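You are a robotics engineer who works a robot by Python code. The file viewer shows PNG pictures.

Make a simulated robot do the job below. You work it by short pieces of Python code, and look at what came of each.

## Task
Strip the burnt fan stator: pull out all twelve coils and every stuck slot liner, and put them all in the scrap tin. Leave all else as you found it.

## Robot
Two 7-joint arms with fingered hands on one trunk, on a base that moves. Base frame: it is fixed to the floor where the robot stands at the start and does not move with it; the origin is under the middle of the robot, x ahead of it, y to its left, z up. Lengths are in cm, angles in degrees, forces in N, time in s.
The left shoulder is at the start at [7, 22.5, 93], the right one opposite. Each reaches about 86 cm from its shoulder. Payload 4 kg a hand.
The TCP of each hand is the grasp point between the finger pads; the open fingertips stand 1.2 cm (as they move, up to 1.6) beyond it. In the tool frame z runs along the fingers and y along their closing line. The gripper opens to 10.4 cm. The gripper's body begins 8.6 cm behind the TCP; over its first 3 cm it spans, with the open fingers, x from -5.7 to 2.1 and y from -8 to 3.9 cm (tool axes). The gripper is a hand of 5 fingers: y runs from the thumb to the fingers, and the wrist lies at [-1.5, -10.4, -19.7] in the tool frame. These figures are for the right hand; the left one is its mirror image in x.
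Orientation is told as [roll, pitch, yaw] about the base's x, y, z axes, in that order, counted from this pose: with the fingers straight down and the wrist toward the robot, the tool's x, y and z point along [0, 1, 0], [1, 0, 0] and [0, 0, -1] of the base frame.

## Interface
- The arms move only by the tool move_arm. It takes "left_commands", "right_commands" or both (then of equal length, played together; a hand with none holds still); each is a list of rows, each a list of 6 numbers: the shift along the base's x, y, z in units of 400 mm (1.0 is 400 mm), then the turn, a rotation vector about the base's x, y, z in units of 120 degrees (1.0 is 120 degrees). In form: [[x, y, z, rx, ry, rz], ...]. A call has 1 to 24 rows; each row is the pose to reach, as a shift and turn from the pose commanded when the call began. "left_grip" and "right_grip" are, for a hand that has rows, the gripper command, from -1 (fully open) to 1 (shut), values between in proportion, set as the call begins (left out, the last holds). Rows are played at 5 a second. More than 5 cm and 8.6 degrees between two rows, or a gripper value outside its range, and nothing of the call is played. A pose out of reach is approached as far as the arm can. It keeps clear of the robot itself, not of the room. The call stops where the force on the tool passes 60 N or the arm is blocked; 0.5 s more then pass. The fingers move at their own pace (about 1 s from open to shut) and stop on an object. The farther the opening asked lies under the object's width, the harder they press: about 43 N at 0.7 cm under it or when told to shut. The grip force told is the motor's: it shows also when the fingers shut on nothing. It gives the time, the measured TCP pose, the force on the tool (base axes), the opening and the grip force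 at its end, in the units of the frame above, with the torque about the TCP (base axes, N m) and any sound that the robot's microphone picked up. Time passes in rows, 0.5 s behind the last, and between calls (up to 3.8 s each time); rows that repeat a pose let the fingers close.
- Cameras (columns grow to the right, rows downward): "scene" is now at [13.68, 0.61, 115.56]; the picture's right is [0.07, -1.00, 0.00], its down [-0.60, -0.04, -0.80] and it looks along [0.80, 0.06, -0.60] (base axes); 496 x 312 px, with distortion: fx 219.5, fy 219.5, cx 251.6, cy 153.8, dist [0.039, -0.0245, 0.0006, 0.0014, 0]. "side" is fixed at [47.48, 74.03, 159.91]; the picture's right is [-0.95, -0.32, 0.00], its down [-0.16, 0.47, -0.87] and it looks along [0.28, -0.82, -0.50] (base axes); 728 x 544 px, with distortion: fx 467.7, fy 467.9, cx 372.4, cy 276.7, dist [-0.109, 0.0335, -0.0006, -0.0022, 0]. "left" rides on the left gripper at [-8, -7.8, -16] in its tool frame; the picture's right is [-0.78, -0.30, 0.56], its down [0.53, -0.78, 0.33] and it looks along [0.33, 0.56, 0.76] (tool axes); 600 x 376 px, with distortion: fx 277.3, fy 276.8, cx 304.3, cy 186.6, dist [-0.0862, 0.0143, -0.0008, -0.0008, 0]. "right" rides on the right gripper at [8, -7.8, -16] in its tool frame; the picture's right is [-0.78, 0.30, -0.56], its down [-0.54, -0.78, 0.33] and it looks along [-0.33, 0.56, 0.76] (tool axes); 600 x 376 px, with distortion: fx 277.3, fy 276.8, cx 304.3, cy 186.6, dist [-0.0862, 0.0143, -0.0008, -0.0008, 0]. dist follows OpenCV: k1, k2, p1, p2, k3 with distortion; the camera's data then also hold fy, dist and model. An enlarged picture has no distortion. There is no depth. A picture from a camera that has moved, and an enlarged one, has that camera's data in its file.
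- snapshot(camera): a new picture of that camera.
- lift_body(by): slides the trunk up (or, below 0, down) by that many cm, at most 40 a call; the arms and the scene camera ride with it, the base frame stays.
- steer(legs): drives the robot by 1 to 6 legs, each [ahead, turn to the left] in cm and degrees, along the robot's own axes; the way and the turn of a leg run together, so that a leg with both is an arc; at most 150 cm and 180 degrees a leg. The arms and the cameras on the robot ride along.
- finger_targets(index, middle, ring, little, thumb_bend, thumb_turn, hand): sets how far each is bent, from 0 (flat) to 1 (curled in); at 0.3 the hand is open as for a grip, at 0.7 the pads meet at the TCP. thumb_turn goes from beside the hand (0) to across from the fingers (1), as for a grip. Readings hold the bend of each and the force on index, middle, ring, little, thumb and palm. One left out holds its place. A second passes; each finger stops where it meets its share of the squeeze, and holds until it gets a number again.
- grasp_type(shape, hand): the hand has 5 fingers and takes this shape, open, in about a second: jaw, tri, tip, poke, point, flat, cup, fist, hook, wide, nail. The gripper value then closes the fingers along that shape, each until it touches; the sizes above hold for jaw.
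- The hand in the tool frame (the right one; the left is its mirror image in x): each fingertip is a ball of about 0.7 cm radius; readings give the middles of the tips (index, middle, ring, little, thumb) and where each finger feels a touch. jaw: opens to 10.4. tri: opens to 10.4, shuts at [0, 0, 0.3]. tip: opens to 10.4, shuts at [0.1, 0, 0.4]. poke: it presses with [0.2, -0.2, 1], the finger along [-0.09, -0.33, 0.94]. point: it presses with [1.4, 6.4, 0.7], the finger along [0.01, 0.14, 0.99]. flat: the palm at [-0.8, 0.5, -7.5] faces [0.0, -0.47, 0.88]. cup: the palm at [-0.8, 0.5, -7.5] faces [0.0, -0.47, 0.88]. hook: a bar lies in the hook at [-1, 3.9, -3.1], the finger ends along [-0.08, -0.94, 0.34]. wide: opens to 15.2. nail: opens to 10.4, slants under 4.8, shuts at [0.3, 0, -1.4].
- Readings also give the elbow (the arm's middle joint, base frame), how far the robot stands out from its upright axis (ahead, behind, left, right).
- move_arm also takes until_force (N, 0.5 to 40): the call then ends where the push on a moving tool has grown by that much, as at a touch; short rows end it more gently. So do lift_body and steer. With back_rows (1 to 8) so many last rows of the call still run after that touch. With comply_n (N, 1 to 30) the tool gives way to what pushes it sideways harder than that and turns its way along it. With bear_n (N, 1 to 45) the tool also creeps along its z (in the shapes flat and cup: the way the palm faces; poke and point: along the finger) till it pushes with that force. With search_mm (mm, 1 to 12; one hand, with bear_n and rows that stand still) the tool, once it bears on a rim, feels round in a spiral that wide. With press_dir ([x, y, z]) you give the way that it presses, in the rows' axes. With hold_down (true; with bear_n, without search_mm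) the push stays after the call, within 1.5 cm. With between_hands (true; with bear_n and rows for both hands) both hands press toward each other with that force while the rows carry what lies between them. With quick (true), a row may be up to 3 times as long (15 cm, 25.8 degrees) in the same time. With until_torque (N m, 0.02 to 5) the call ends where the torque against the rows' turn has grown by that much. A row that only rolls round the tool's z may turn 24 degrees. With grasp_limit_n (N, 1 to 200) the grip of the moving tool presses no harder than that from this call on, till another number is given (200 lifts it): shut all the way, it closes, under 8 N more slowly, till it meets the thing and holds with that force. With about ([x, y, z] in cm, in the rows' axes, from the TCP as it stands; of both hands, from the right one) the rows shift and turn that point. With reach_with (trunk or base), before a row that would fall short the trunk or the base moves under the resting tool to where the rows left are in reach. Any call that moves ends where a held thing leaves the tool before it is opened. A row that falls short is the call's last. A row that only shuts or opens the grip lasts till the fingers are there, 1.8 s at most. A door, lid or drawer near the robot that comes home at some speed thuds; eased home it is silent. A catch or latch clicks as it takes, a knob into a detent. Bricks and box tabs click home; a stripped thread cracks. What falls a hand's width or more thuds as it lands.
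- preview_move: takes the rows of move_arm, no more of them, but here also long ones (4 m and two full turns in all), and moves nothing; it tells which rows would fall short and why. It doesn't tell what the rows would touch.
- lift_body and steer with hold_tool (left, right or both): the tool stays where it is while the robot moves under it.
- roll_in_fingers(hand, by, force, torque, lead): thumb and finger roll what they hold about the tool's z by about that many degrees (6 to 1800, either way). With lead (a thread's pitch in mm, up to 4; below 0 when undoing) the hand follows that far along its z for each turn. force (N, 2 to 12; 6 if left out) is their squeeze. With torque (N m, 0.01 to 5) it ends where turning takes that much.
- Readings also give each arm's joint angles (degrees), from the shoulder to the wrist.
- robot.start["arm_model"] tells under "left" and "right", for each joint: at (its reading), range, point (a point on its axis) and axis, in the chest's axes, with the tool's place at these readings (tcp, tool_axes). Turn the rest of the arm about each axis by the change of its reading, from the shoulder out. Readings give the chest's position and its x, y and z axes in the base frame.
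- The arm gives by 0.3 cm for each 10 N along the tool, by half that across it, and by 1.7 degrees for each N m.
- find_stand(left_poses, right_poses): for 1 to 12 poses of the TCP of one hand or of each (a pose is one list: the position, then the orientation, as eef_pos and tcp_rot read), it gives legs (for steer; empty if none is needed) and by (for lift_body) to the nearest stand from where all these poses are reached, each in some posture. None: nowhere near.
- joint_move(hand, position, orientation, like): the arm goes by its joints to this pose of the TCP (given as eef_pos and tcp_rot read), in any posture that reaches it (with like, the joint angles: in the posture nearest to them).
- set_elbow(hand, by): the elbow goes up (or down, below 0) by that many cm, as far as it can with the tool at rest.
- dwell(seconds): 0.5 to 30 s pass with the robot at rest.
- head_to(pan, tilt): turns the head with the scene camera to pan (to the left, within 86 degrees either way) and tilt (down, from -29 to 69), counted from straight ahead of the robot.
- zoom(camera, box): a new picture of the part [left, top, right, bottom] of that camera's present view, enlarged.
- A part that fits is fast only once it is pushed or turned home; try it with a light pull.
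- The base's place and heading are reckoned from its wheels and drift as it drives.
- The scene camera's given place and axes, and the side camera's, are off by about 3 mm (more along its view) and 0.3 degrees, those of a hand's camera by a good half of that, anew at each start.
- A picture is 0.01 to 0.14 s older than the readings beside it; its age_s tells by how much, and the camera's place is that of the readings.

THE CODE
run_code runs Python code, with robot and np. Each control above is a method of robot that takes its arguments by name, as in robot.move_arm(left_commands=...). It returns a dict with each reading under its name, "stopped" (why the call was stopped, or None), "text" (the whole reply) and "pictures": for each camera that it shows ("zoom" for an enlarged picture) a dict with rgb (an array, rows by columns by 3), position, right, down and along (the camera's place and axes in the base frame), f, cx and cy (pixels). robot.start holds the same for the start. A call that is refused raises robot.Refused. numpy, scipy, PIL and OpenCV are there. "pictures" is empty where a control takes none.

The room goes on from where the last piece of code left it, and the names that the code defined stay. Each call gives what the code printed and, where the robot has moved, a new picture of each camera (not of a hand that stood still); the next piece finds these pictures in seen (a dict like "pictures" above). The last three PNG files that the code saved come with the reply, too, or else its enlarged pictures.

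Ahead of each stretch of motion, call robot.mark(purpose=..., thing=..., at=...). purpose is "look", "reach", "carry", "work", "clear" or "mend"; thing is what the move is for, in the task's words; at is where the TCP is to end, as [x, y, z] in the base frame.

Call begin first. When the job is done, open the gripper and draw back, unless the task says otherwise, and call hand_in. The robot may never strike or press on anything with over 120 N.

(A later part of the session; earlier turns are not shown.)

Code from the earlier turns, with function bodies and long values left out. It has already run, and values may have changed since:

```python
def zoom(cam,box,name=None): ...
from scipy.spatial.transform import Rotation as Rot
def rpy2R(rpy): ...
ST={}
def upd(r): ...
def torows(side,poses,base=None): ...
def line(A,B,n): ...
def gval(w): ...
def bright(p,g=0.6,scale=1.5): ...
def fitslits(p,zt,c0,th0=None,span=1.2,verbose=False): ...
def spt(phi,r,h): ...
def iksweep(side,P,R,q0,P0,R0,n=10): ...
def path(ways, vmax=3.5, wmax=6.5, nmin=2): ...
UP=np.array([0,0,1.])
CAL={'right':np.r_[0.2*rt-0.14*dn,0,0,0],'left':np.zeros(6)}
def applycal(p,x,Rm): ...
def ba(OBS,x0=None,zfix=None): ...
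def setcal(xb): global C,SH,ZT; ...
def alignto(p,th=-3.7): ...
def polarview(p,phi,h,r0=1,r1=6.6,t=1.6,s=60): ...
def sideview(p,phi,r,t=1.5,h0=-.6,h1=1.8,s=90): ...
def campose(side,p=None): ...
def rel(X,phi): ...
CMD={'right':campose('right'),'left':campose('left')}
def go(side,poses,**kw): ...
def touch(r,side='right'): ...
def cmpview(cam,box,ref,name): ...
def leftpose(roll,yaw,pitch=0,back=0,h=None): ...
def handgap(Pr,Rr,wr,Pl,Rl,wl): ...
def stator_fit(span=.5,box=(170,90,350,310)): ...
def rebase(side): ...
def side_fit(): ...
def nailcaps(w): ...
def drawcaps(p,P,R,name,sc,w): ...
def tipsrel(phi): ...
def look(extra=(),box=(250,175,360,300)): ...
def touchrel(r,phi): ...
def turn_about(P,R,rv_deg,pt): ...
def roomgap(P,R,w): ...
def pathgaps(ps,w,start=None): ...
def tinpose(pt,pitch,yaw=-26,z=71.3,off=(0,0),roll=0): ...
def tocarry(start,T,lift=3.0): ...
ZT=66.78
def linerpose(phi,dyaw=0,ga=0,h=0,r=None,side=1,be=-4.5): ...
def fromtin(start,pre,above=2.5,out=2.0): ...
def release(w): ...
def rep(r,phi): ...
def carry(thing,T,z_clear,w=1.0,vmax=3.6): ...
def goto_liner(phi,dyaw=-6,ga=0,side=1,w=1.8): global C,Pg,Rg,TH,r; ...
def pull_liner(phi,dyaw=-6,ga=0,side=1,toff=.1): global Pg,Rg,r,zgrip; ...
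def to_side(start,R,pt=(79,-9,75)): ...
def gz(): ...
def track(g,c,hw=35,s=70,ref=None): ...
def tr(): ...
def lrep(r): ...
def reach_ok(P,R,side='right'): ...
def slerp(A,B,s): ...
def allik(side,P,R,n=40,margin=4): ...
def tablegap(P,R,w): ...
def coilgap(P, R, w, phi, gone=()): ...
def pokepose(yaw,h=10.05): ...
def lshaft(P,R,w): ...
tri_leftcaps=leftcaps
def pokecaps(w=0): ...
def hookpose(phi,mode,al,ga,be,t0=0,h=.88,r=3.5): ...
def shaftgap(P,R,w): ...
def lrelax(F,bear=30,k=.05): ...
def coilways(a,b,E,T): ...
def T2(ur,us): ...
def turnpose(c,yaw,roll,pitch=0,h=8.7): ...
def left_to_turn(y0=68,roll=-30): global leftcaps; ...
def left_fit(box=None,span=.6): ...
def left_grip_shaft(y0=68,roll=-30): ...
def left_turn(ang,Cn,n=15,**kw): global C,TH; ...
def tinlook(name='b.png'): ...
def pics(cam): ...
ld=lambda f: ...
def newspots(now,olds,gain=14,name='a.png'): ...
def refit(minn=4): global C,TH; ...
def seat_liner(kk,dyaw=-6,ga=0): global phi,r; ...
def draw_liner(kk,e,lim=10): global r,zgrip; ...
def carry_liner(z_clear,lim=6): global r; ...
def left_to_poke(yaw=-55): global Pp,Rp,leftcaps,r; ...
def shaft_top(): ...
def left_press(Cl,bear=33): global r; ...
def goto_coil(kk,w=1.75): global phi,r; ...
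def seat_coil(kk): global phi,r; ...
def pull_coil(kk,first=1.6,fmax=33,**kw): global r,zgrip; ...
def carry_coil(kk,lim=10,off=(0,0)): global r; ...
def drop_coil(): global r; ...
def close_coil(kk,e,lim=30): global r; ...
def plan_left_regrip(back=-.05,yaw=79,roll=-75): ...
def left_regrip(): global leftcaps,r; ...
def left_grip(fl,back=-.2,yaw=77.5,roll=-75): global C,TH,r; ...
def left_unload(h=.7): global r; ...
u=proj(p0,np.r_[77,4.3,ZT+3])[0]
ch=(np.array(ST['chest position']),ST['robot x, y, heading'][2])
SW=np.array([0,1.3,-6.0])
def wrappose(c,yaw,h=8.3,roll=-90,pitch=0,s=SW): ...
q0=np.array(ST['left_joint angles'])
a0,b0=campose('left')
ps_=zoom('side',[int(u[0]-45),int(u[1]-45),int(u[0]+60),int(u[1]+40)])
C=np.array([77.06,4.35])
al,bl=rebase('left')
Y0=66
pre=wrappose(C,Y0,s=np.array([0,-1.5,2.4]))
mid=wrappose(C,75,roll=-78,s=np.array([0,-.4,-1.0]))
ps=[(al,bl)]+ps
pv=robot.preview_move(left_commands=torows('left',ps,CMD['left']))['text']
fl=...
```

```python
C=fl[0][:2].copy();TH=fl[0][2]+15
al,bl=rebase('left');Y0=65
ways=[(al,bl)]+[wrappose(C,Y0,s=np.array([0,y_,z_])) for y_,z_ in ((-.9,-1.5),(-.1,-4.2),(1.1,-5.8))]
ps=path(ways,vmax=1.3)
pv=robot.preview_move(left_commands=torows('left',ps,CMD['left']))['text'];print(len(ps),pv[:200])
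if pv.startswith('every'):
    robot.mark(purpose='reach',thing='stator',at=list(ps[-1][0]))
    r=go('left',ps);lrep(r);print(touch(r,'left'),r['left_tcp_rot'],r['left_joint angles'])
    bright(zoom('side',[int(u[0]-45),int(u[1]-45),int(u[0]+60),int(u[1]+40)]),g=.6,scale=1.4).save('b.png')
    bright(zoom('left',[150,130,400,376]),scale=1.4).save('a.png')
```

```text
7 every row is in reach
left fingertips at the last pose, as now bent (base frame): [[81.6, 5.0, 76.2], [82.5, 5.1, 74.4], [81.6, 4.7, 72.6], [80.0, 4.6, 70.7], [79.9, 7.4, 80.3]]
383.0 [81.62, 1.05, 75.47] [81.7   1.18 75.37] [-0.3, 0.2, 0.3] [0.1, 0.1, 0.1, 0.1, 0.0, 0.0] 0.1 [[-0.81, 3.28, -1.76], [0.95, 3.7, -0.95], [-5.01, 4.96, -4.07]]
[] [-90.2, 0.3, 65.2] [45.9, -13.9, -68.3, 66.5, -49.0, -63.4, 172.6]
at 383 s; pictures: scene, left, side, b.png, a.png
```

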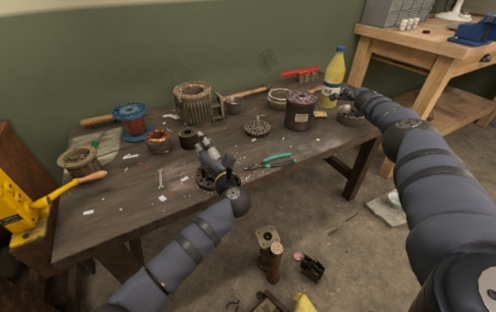

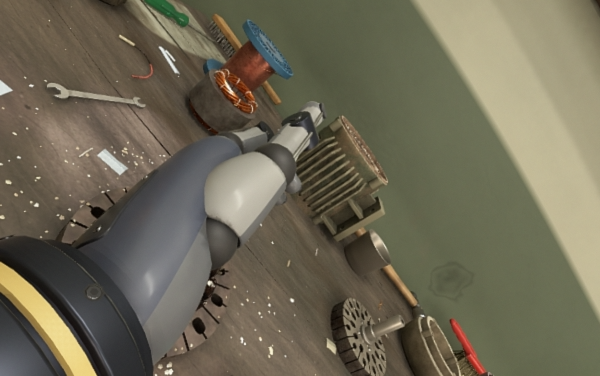

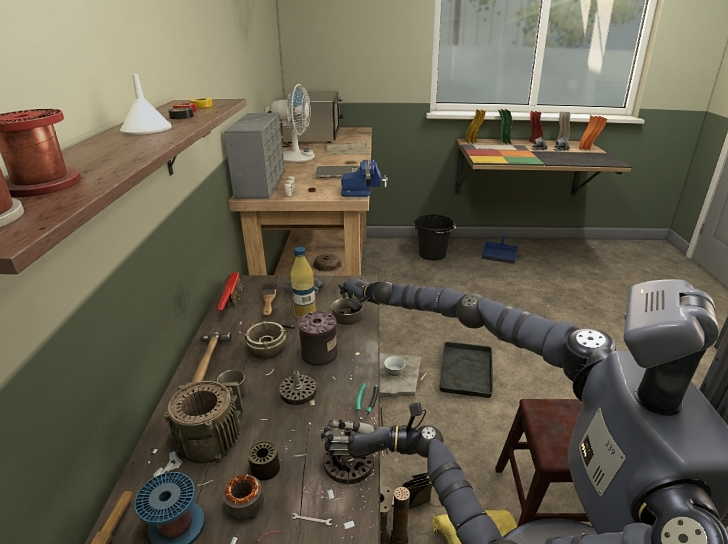

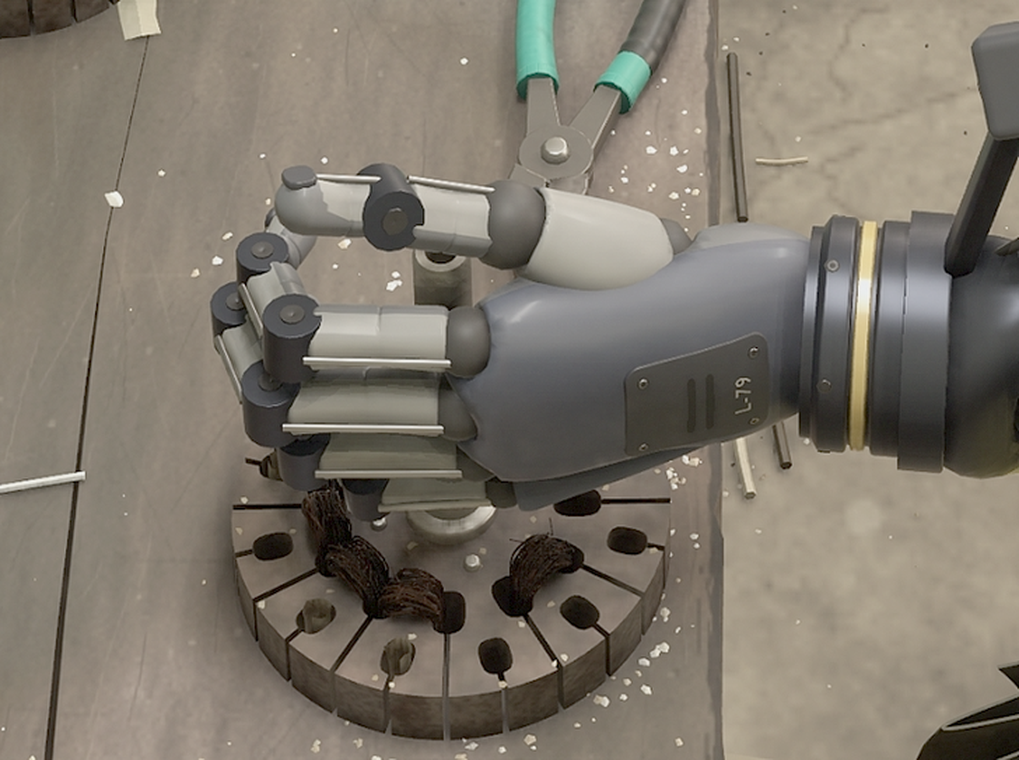

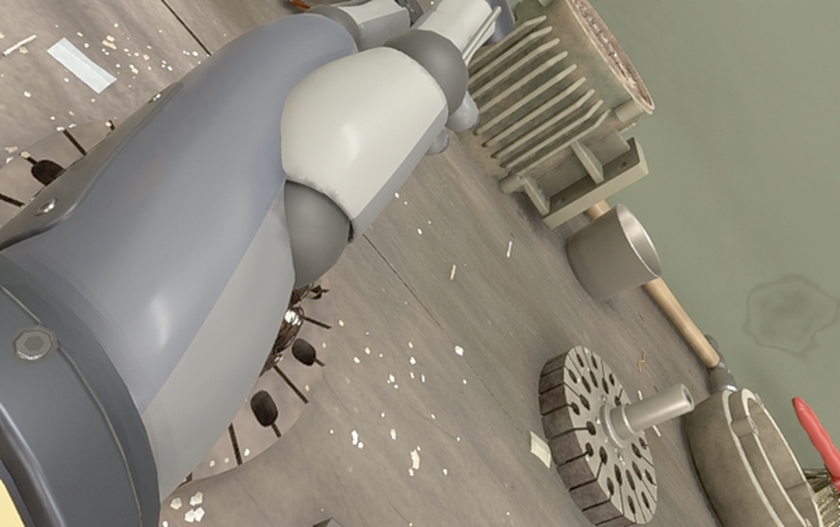

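```python
robot.mark(purpose='work',thing='stator',at=list(CMD['left'][0]))
r=go('left',[CMD['left']],grip=1,grasp_limit_n=40);lrep(r);print(touch(r,'left'),r['left_fingertips'],r['left_ft_torque'],r['left_tcp_rot'],r['left_bend'],r['left_grip_width'])
ps_=zoom('side',[int(u[0]-45),int(u[1]-45),int(u[0]+60),int(u[1]+40)]);bright(ps_,g=.6,scale=1.4).save('b.png');print(fitslits(ps_,ZT,(76.8,5.1),-100,1.5))
```

```text
384.5 [81.62, 1.1, 75.54] [81.77  0.98 75.38] ['left_mean force: [0.38, -0.73, 0.02]'] [1.6, 0.6, 0.2, 0.4, 0.0, 0.0] 31.2 [[-0.76, 0.34, -4.78], [1.02, 0.33, -4.6], [-5.01, 4.96, -4.07]]
['left_mean force: [0.38, -0.73, 0.02]', 'left_touch: [[-0.7, 0.8, -4.96], [1.01, 0.79, -4.91], -, [4.58, 1.22, -4.63], -]', 'right_mean force: [0.23, 0.03, 0.15]'] [[-0.76, 0.34, -4.78], [1.02, 0.33, -4.6], [2.72, 0.0, -5.12], [4.42, 0.4, -4.46], [-5.01, 4.96, -4.07]] [0.0, 0.02, 0.07] [-90.2, 0.3, 65.2] [0.92, 0.91, 0.91, 0.82, 0.73, 0.13] 0.91
(array([  76.826,    5.15 , -100.235]), 10, 0.002)
at 384 s; pictures: scene, left, side, b.png
```

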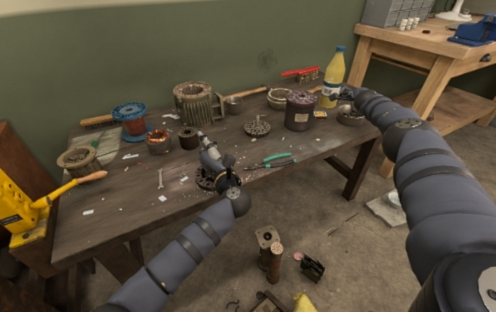

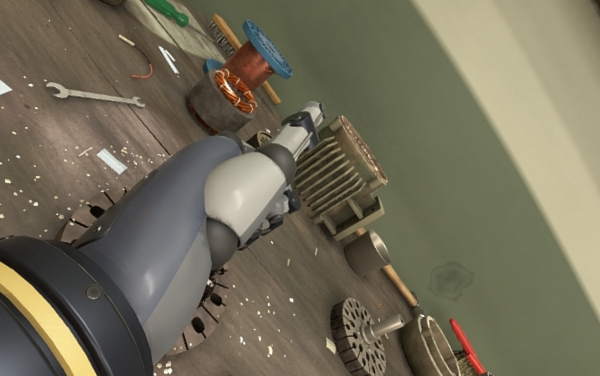

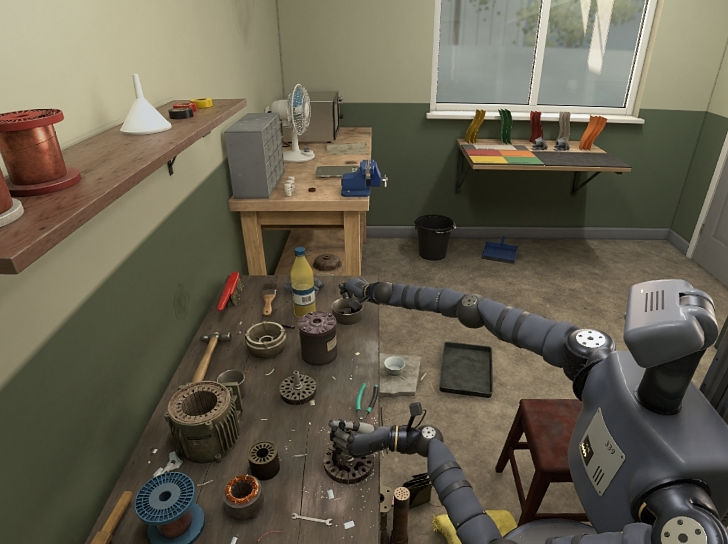

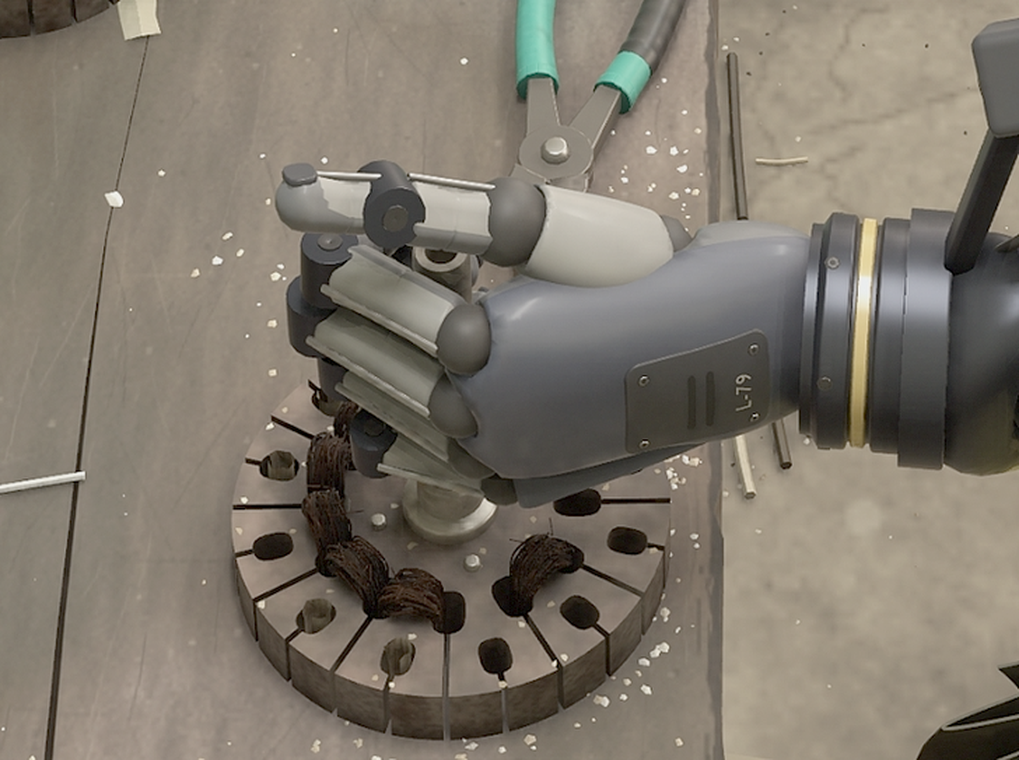

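```python
r=upd(robot.finger_targets(index=1,middle=1,ring=1,little=1,hand='left'));lrep(r);print(touch(r,'left'),r['left_fingertips'],r['left_ft_torque'],r['left_tcp_rot'],r['left_bend'],r['left_grip_width'])
ps_=zoom('side',[int(u[0]-45),int(u[1]-45),int(u[0]+60),int(u[1]+40)]);bright(ps_,g=.6,scale=1.4).save('b.png');print(fitslits(ps_,ZT,(76.8,5.1),-100,1.5))
```

```text
385.8 [81.69, 1.1, 75.32] [81.83  1.18 75.29] ['left_mean force: [2.95, 0.7, -1.04]'] [3.1, 0.8, 0.8, 21.7, 0.0, 0.0] 13.4 [[-0.54, -0.51, -5.54], [0.98, -0.51, -5.33], [-4.95, 4.87, -4.23]]
['left_mean force: [2.95, 0.7, -1.04]', 'left_touch: [[-0.51, 0.04, -5.68], [0.9, 0.06, -5.55], [2.86, 1.51, -5.75], [5.1, 1.39, -5.92], -]', 'right_mean force: [0.07, -0.17, 0.19]'] [[-0.54, -0.51, -5.54], [0.98, -0.51, -5.33], [2.65, -1.41, -6.08], [3.9, -0.41, -6.0], [-4.95, 4.87, -4.23]] [0.26, -0.31, -0.11] [-90.2, -0.4, 65.1] [0.98, 0.97, 0.99, 0.94, 0.76, 0.13] 5.55
(array([  76.284,    4.429, -100.317]), 4, 0.032)
at 386 s; pictures: scene, left, side, b.png
```

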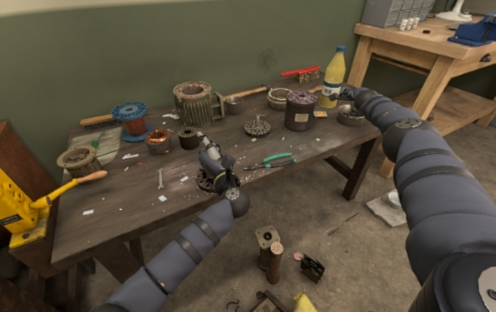

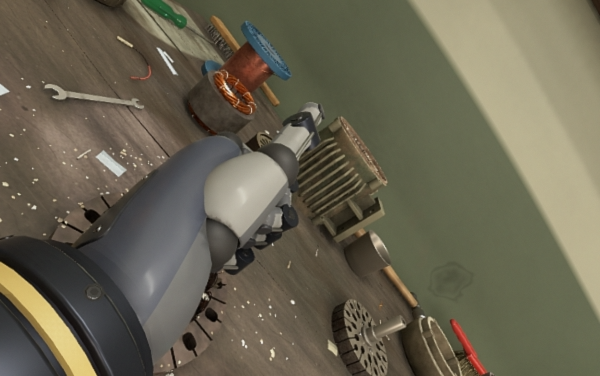

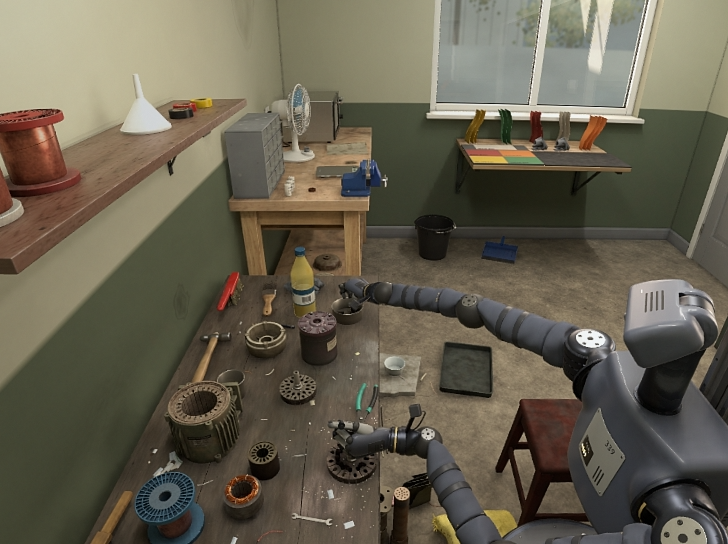

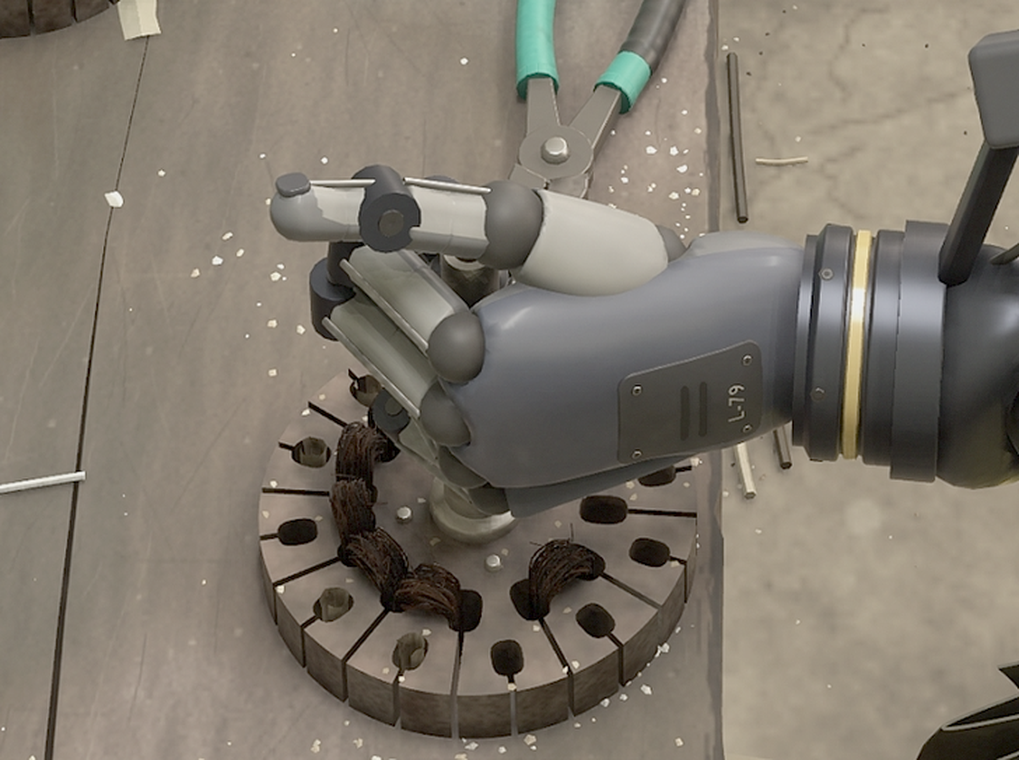

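```python
al,bl=CMD['left']
robot.mark(purpose='work',thing='stator',at=list(al+UP*.7))
X_=np.array([1,0,0.])
r=go('left',[(al+UP*.7*s+X_*.25*s,bl) for s in (.4,.8,1,1)]);lrep(r);print(touch(r,'left'),r['left_ft_torque'],r['left_tcp_rot'],r['left_bend'])
ps_=zoom('side',[int(u[0]-45),int(u[1]-45),int(u[0]+60),int(u[1]+40)]);bright(ps_,g=.6,scale=1.4).save('b.png');print(fitslits(ps_,ZT,(76.2,5.1),-97,1.5))
```

```text
387.1 [81.92, 1.14, 76.08] [82.03  1.   75.83] [0.0, 0.2, -3.0] [1.7, 0.1, 0.0, 6.1, 0.0, 0.0] 3.6 [[-0.54, -0.51, -5.54], [0.93, -0.9, -5.68], [-4.95, 4.87, -4.23]]
['left_touch: [[-0.44, 0.13, -5.85], -, -, [4.92, 1.38, -6.43], -]'] [0.01, -0.13, -0.01] [-90.4, 0.0, 65.1] [0.98, 0.99, 1.0, 0.93, 0.76, 0.13]
(array([ 76.897,   5.124, -97.136]), 8, 0.037)
at 387 s; pictures: scene, left, side, b.png
```

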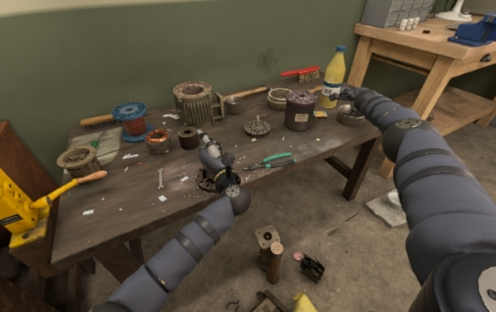

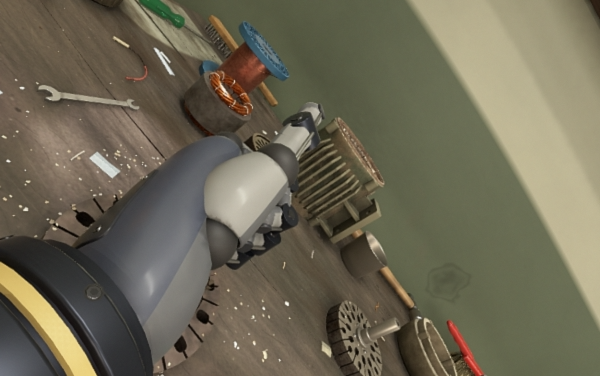

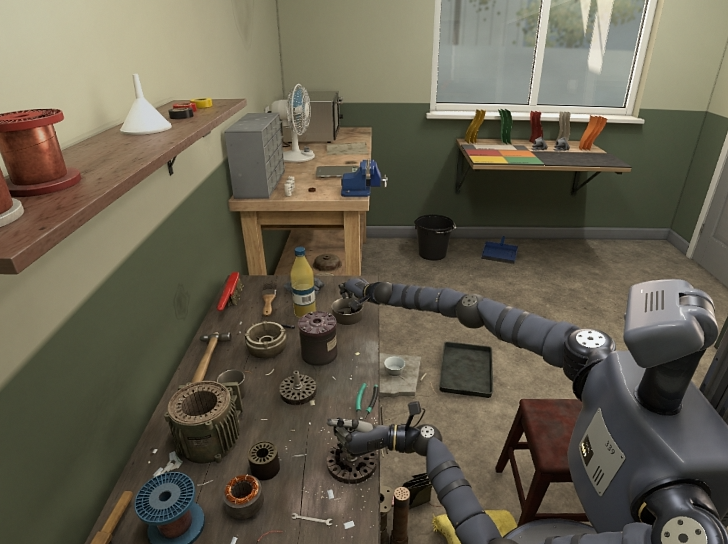

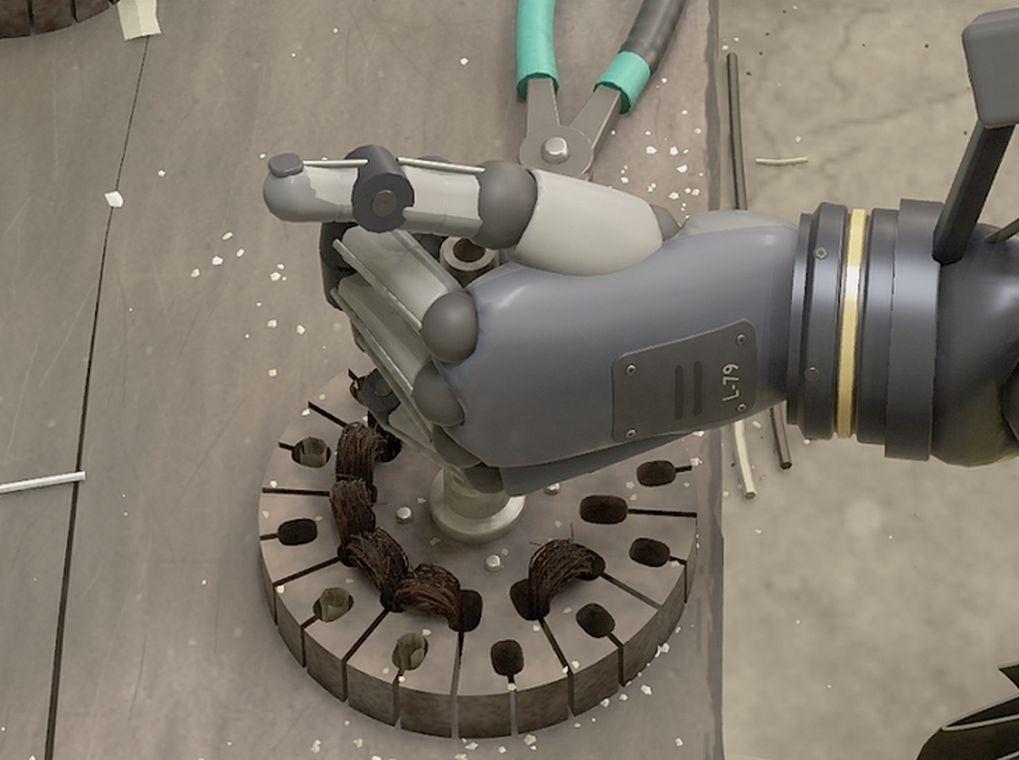

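```python
al,bl=rebase('left')
def pinchpose(c,yaw,roll=-86,h=8.3,s=(0,0,.4)): return wrappose(np.array(c,float),yaw,h=h,roll=roll,s=np.array(s,float))
for roll in (-90,-85,-80):
  for y0,y1 in ((78,-16),(74,-20),(70,-24),(66,-28)):
    A=pinchpose((79.2,4.2),y0,roll);ps=line((al,bl),A,4)
    ps+= [pinchpose((79.2,4.2),y0+(y1-y0)*s,roll) for s in np.linspace(0,1,15)[1:]]
    print(roll,y0,y1,robot.preview_move(left_commands=torows('left',ps,CMD['left']))['text'].split('\n')[0][:150])
ps_=zoom('side',[int(u[0]-45),int(u[1]-45),int(u[0]+60),int(u[1]+40)]);print(fitslits(ps_,ZT,(75.9,5.1),-102,.6))
```

```text
-90 78 -16 every row is in reach
-90 74 -20 left hand would fall short: row 18 (row 18: the arm is stretched; short by 0.0 cm and 3.0 degrees; the last pose is in reach with the trunk moved by -
-90 70 -24 left hand would fall short: row 18 (row 18: the arm is stretched; short by 0.1 cm and 7.0 degrees; the last pose is in reach with the trunk moved by -
-90 66 -28 left hand would fall short: row 17, 18 (row 17: the arm is stretched; short by 0.1 cm and 5.0 degrees; no clear posture reaches the last pose from her
-85 78 -16 every row is in reach
-85 74 -20 every row is in reach
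-85 70 -24 left hand would fall short: row 18 (row 18: the arm is stretched; short by 0.0 cm and 6.0 degrees; the last pose is in reach with the trunk moved by -
-85 66 -28 left hand would fall short: row 17, 18 (row 17: the arm is stretched; short by 0.1 cm and 3.0 degrees; no clear posture reaches the last pose from her
-80 78 -16 every row is in reach
-80 74 -20 every row is in reach
-80 70 -24 left hand would fall short: row 18 (row 18: the arm is stretched; short by 0.1 cm and 4.0 degrees; the last pose is in reach with the trunk moved by -
-80 66 -28 left hand would fall short: row 18 (row 18: the arm is stretched; short by 0.1 cm and 8.0 degrees; no clear posture reaches the last pose from here; i
(array([  76.132,    4.872, -105.214]), 9, 0.003)
at 387 s; pictures: scene, side, 1448_zoom.png
```

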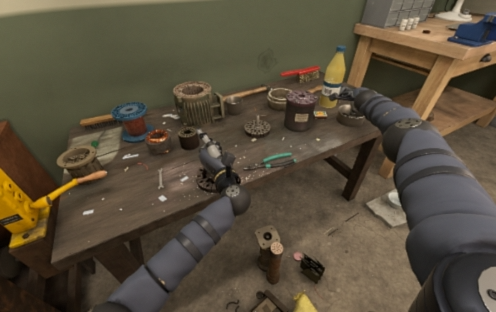

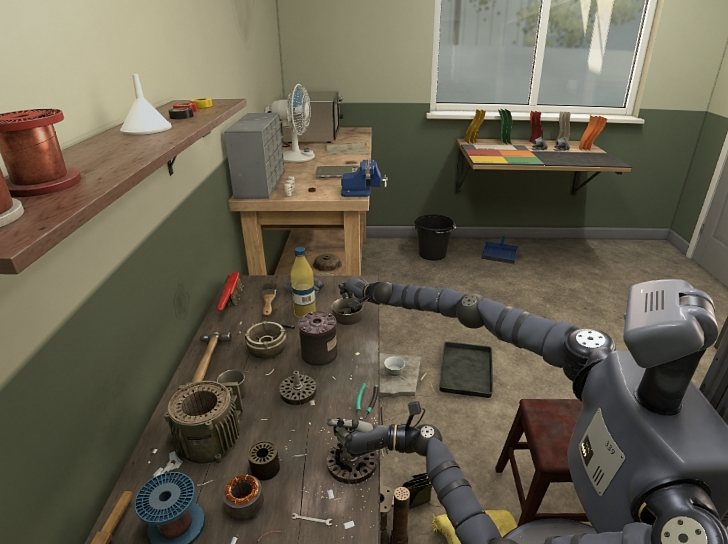

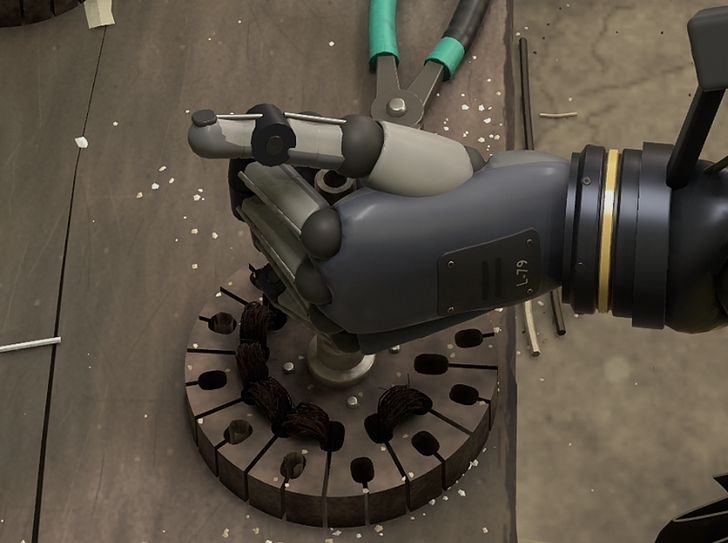

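```python
al,bl=rebase('left');tgt=al+np.array([3.1,0,-1.5])
ps=path([(al,bl),(al+np.array([.4,0,-1.2]),bl),(tgt,bl)],vmax=.55)
pv=robot.preview_move(left_commands=torows('left',ps,CMD['left']))['text'];print(len(ps),pv[:200])
if pv.startswith('every'):
    robot.mark(purpose='mend',thing='stator',at=list(tgt))
    r=go('left',ps);lrep(r);print(touch(r,'left'),r['left_ft_torque'],r['left_tcp_rot'],r['left_bend'])
    ps_=zoom('side',[int(u[0]-55),int(u[1]-45),int(u[0]+50),int(u[1]+40)]);bright(ps_,g=.6,scale=1.4).save('b.png')
    print([fitslits(ps_,ZT,(78.8,4.9),th,.9) for th in (-102,-105,-108)])
```

```text
8 left hand would fall short: row 3, 4, 5, 6, 7, 8 (row 3: the arm would meet the robot's body; short by 0.6 cm and 0.0 degrees; the last pose is in reach with the trunk moved by -20.0 cm; with reach_wi
at 387 s; pictures: scene, side
```

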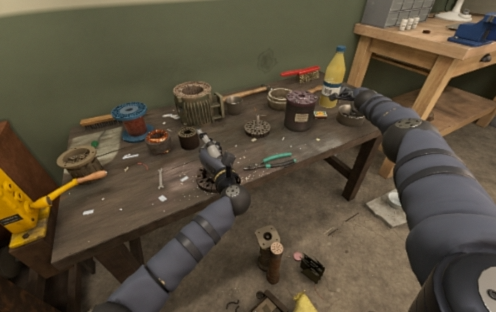

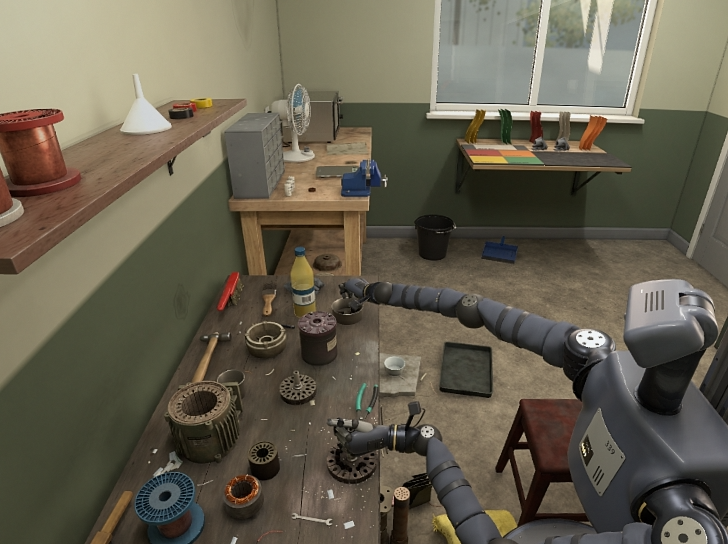

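```python
al,bl=rebase('left');c0=np.array([76.08,4.25,al[2]])
def about(ang,d): 
    Rz=Rot.from_euler('z',ang,degrees=True).as_matrix();return c0+np.array(d)+Rz@(al-c0),Rz@bl
ps=path([(al,bl),about(-4,[.4,0,-1.0]),about(-13,[3.1,0,-1.3])],vmax=.55)
pv=robot.preview_move(left_commands=torows('left',ps,CMD['left']))['text'];print(len(ps),pv[:200])
if pv.startswith('every'):
    robot.mark(purpose='mend',thing='stator',at=list(ps[-1][0]))
    r=go('left',ps);lrep(r);print(touch(r,'left'),r['left_ft_torque'],r['left_tcp_rot'],r['left_bend'])
    ps_=zoom('side',[int(u[0]-55),int(u[1]-45),int(u[0]+50),int(u[1]+40)]);bright(ps_,g=.6,scale=1.4).save('b.png')
    print([fitslits(ps_,ZT,(78.8,4.9),th,.9) for th in (-104,-108,-112,-116)])
```

```text
7 every row is in reach
left fingertips at the last pose, as now bent (base frame): [[79.4, 2.9, 75.3], [79.0, 2.7, 73.9], [78.5, 3.0, 72.3], [79.2, 3.1, 70.7], [83.8, 6.4, 79.7]]
389.0 [83.7, -0.32, 75.34] [83.78 -0.19 75.04] [-5.9, 1.3, 9.5] [0.2, 0.1, 0.0, 0.0, 11.1, 2.2] 7.1 [[-0.43, -0.57, -5.83], [0.93, -0.9, -5.68], [-5.06, 4.76, -4.03]]
['left_touch: [-, -, -, -, [-1.54, -0.19, -7.6]]'] [0.46, 0.44, 0.25] [-89.4, -0.1, 52.6] [1.0, 1.0, 1.0, 0.94, 0.74, 0.13]
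[(array([  77.778,    4.974, -105.765]), 10, 0.002), (array([  77.778,    4.974, -105.765]), 10, 0.002), (array([  78.45 ,    4.449, -112.953]), 7, 0.045), (array([  78.071,    6.045, -117.475]), 4, 0.043)]
at 389 s; pictures: scene, left, side, b.png
```

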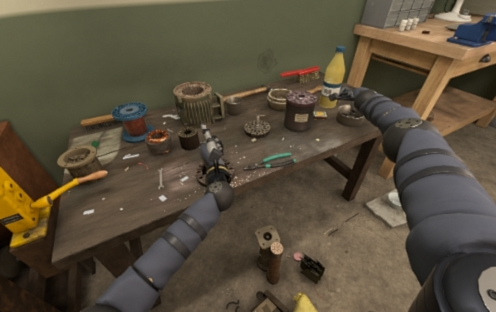

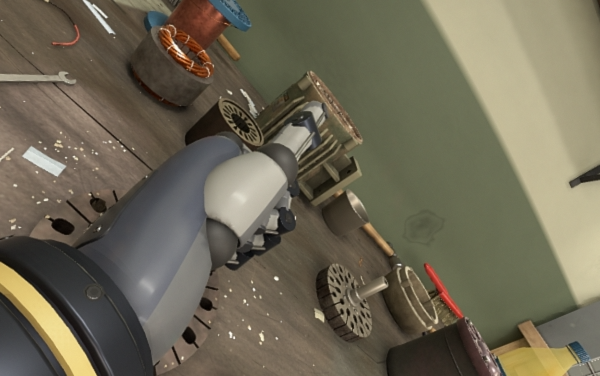

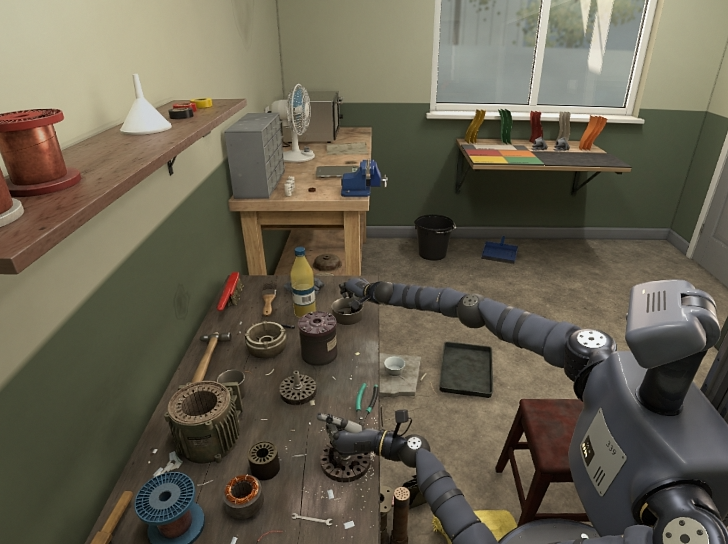

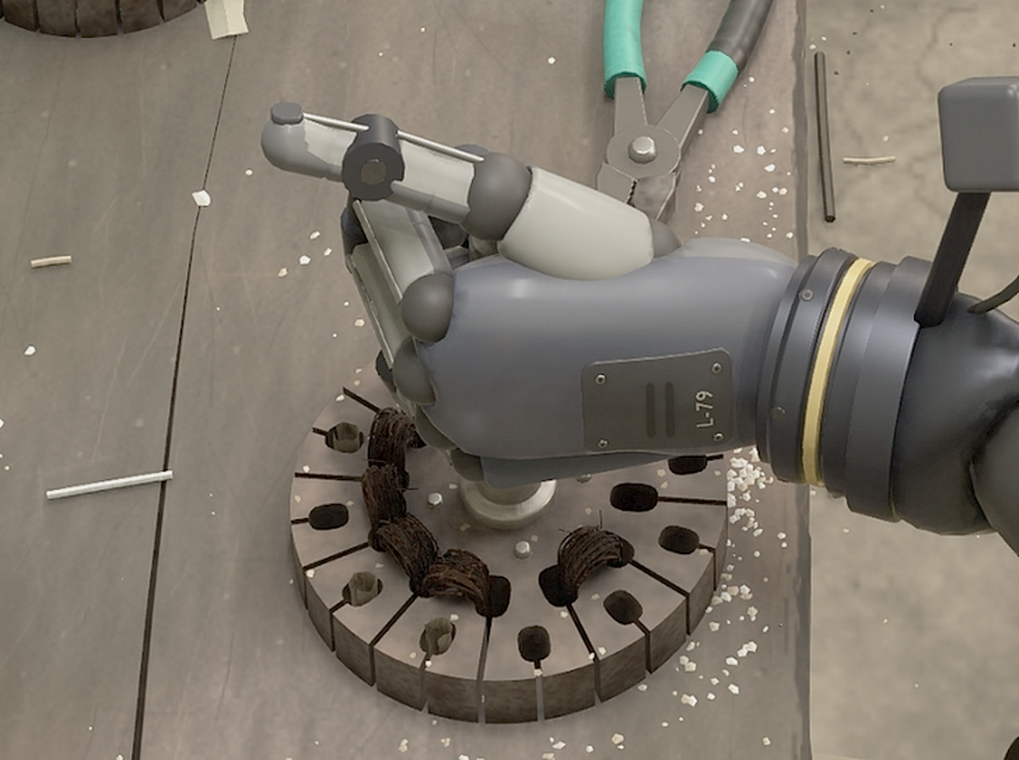

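```python
C=np.array([77.73,4.35]);TH=-90.8
al,bl=rebase('left');print(bl.T@(spt(0,0,8.3)-al))
robot.mark(purpose='clear',thing='stator',at=list(al+UP*.9))
zb=-bl[:,2]
r=go('left',[(al+UP*.4+zb*.3,bl),(al+UP*.7+zb*.6,bl),(al+UP*.8+zb*.8,bl),(al+UP*.8+zb*.9,bl)],grip=-1);lrep(r);print(r['left_fingertips'],touch(r,'left'))
if np.array(r['left_fingertips'])[:4,1].min()>1.9:
    al,bl=rebase('left')
    ways=[(al,bl)]+[wrappose(C,y_,h=8.6,roll=ro,s=np.array([0,a_,b_])) for y_,ro,a_,b_ in ((56,-90,-.1,-4.4),(63,-89,-.9,-1.5),(76,-88,-.7,2.6))]
    ps=path(ways,vmax=1.5,wmax=4)
    pv=robot.preview_move(left_commands=torows('left',ps,CMD['left']))['text'];print(len(ps),pv[:200])
    if pv.startswith('every'):
        robot.mark(purpose='reach',thing='stator',at=list(ps[-1][0]))
        r=go('left',ps);lrep(r)
        fl,q=left_fit(span=1.);print(fl)
        r=upd(robot.grasp_type(shape='tri',hand='left'));leftcaps=tri_leftcaps;lrep(r);print(r['left_tcp_rot'],r['left_joint angles'])
        fl2,q=left_fit(span=1.);print(fl2);bright(q,scale=1).save('a.png')
```

```text
[ 0.04533018 -0.06744189 -7.56282376]
390.1 [83.36, 0.44, 75.51] [83.45  0.48 75.18] [-0.5, 0.1, -0.2] [0.0, 0.0, 0.0, 0.0, 0.0, 0.0] 0.1 [[-0.76, 3.28, -1.61], [1.02, 3.73, -1.02], [-4.9, 4.88, -4.2]]
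[[-0.76, 3.28, -1.61], [1.02, 3.73, -1.02], [2.79, 3.13, -1.64], [4.73, 2.09, -2.95], [-4.9, 4.88, -4.2]] []
8 every row is in reach
left fingertips at the last pose, as now bent (base frame): [[74.6, 9.3, 76.8], [75.1, 9.5, 75.0], [74.4, 9.1, 73.2], [72.7, 8.5, 71.3], [72.6, 11.4, 80.9]]
392.2 [75.2, 5.68, 75.91] [75.35  5.72 75.73] [0.1, -0.3, 0.6] [0.0, 0.0, 0.0, 0.0, 0.0, 0.0] 0.0 [[-0.76, 3.28, -1.61], [1.02, 3.73, -1.02], [-4.87, 4.8, -4.18]]
(array([  77.959,    4.374, -106.409]), 8, 0.003)
393.1 [75.21, 5.68, 75.88] [75.36  5.72 75.71] [-0.8, 0.1, -0.9] [0.0, 0.0, 0.0, 0.0, 0.0, 0.0] 0.0 [[-0.91, 5.56, 0.38], [0.89, 5.8, 0.39], [-0.42, -5.48, 0.28]]
[-88.3, 0.1, 76.0] [50.5, -6.0, -80.8, 83.2, -39.4, -89.4, 172.6]
(array([  78.027,    4.326, -106.433]), 8, 0.004)
at 393 s; pictures: scene, left, side, a.png
```

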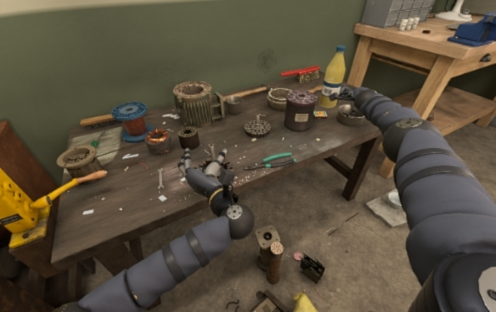

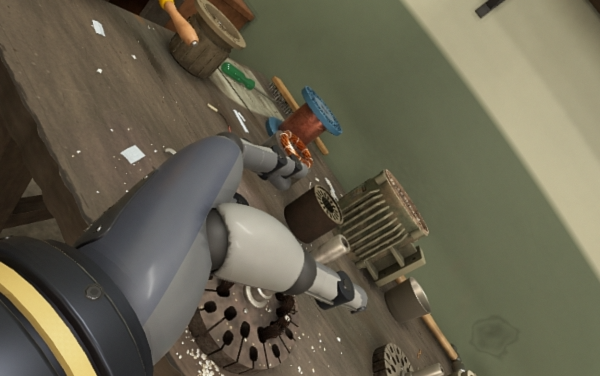

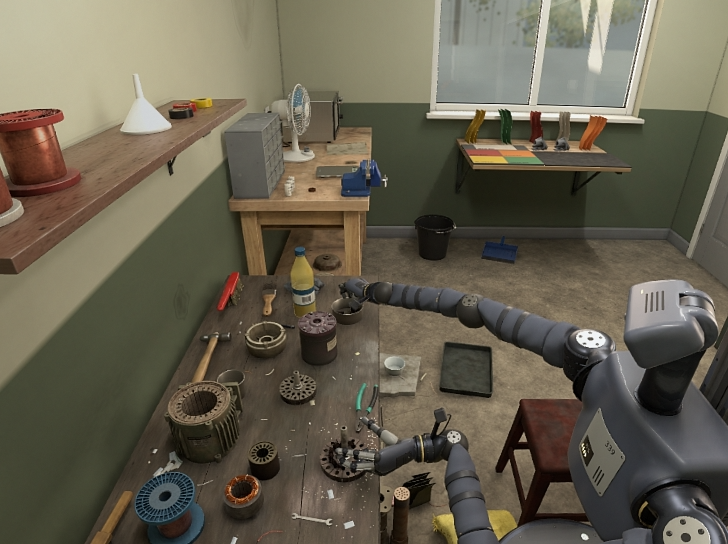

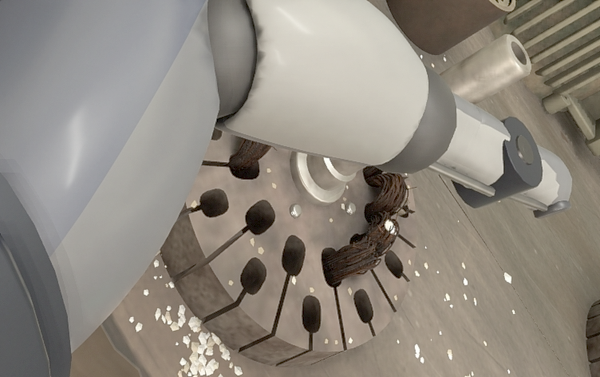

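```python
import re
def ltouch(r):
    l=[l for l in r['text'].split('\n') if l.startswith('left_touch')]
    if not l: return None
    T=eval(l[0].split(':',1)[1].replace('-,','None,').replace('-]','None]'));F=np.array(r['left_fingertips']);o=[]
    for i in (0,1,4):
        if T[i] is not None:
            d=np.array(T[i])-F[i];o.append((i,T[i],round(float(np.degrees(np.arctan2(d[2],abs(d[1])))),0)))
    return o
def left_grip(c,z0=.48,yaw=73,roll=-88,lim=14):
    global r
    al,bl=rebase('left');G=pinchpose(c,yaw,roll,s=(0,0,z0))
    ps=path([(al,bl),G],vmax=1.0,nmin=5)
    pv=robot.preview_move(left_commands=torows('left',ps,CMD['left']))['text']
    if not pv.startswith('every'): print(pv[:300]);return False
    robot.mark(purpose='reach',thing='stator',at=list(G[0]))
    r=go('left',ps,grip=gval(3.2));lrep(r)
    r=go('left',[G],grip=1,grasp_limit_n=lim);lrep(r);print(r['left_grip_width'],ltouch(r));return True
C=(fl[0][:2]+fl2[0][:2])/2;TH=fl2[0][2]+15
ok=left_grip(C);print(left_fit(span=.8)[0])
```

```text
394.6 [77.56, 4.51, 75.19] [77.65  4.42 75.1 ] [0.5, -0.2, 0.0] [0.0, 0.0, 0.0, 0.0, 0.0, 0.0] 0.1 [[-0.87, 1.84, 0.38], [0.91, 1.83, 0.33], [-0.11, -1.33, 0.12]]
396.3 [77.45, 4.54, 75.1] [77.65  4.58 75.01] ['left_mean force: [0.13, 1.18, -0.05]'] [7.5, 6.2, 0.0, 0.0, 11.7, 0.1] 13.8 [[-0.87, 1.21, 0.38], [0.8, 1.3, 0.39], [-0.01, -1.12, 0.29]]
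0.87 [(0, [-0.88, 0.94, 0.53], 29.0), (1, [0.88, 0.83, 0.46], 8.0), (4, [0.05, -0.6, 0.41], 13.0)]
(array([  78.062,    4.315, -106.131]), 5, 0.002)
at 396 s; pictures: scene, left, side, 1483_zoom.png
```

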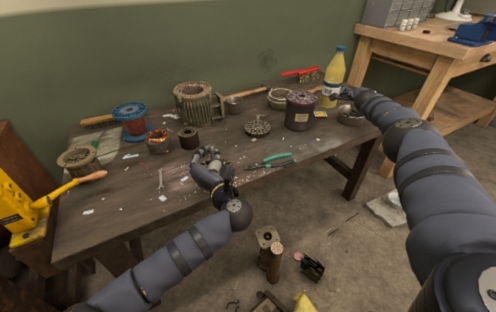

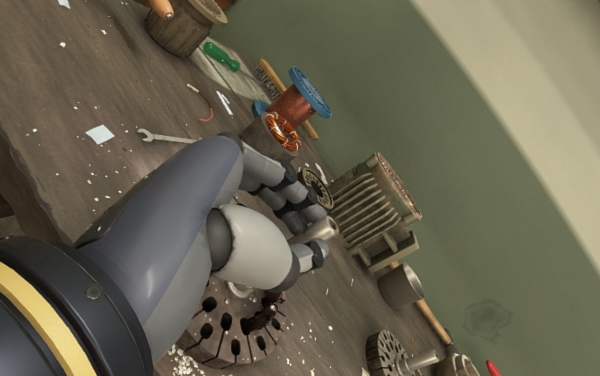

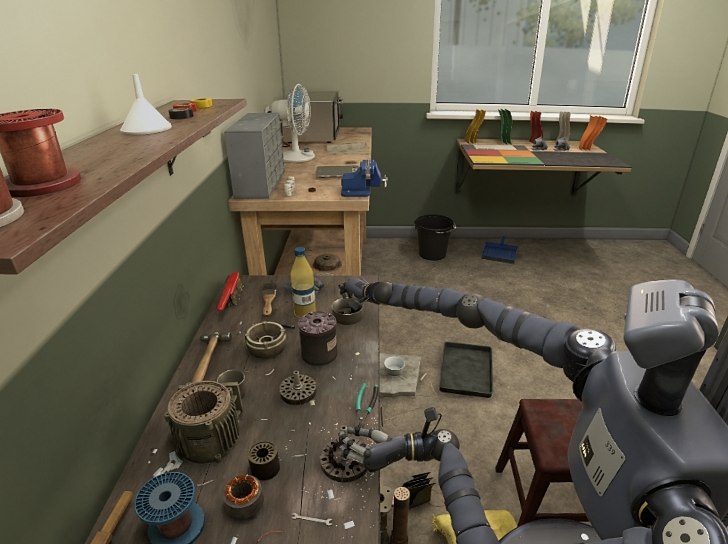

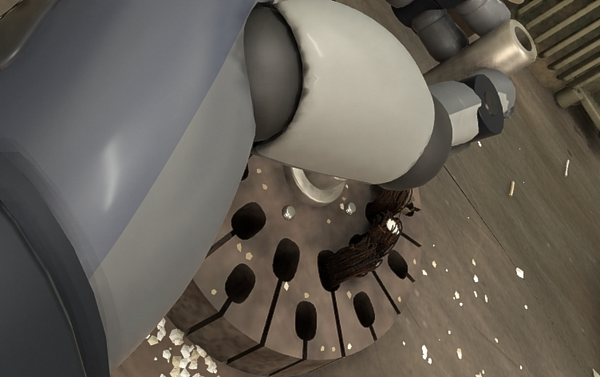

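```python
al,bl=CMD['left'];G=(al+bl[:,2]*.22,bl)
robot.mark(purpose='reach',thing='stator',at=list(G[0]))
r=go('left',[(al,bl),G],grip=gval(2.0));print(r['left_grip_width'],r['left_finger forces'])
r=go('left',[G],grip=1,grasp_limit_n=14);lrep(r);print(r['left_grip_width'],ltouch(r));print(left_fit(span=.8)[0])
```

```text
1.99 [0.0, 0.0, 0.0, 0.1, 0.0, 0.0]
399.2 [77.78, 4.35, 75.32] [77.78  4.35 75.09] ['left_mean force: [0.49, 1.47, 0.33]'] [5.9, 7.6, 0.0, 0.0, 10.8, 0.0] 14.2 [[-0.76, 1.46, 0.3], [0.92, 1.43, 0.38], [0.03, -1.1, 0.23]]
1.25 [(0, [-0.74, 0.9, 0.42], 12.0), (1, [0.94, 0.93, 0.46], 9.0), (4, [0.0, -0.56, 0.38], 16.0)]
(array([  77.907,    4.154, -106.157]), 5, 0.003)
at 399 s; pictures: scene, left, side, 1490_zoom.png
```

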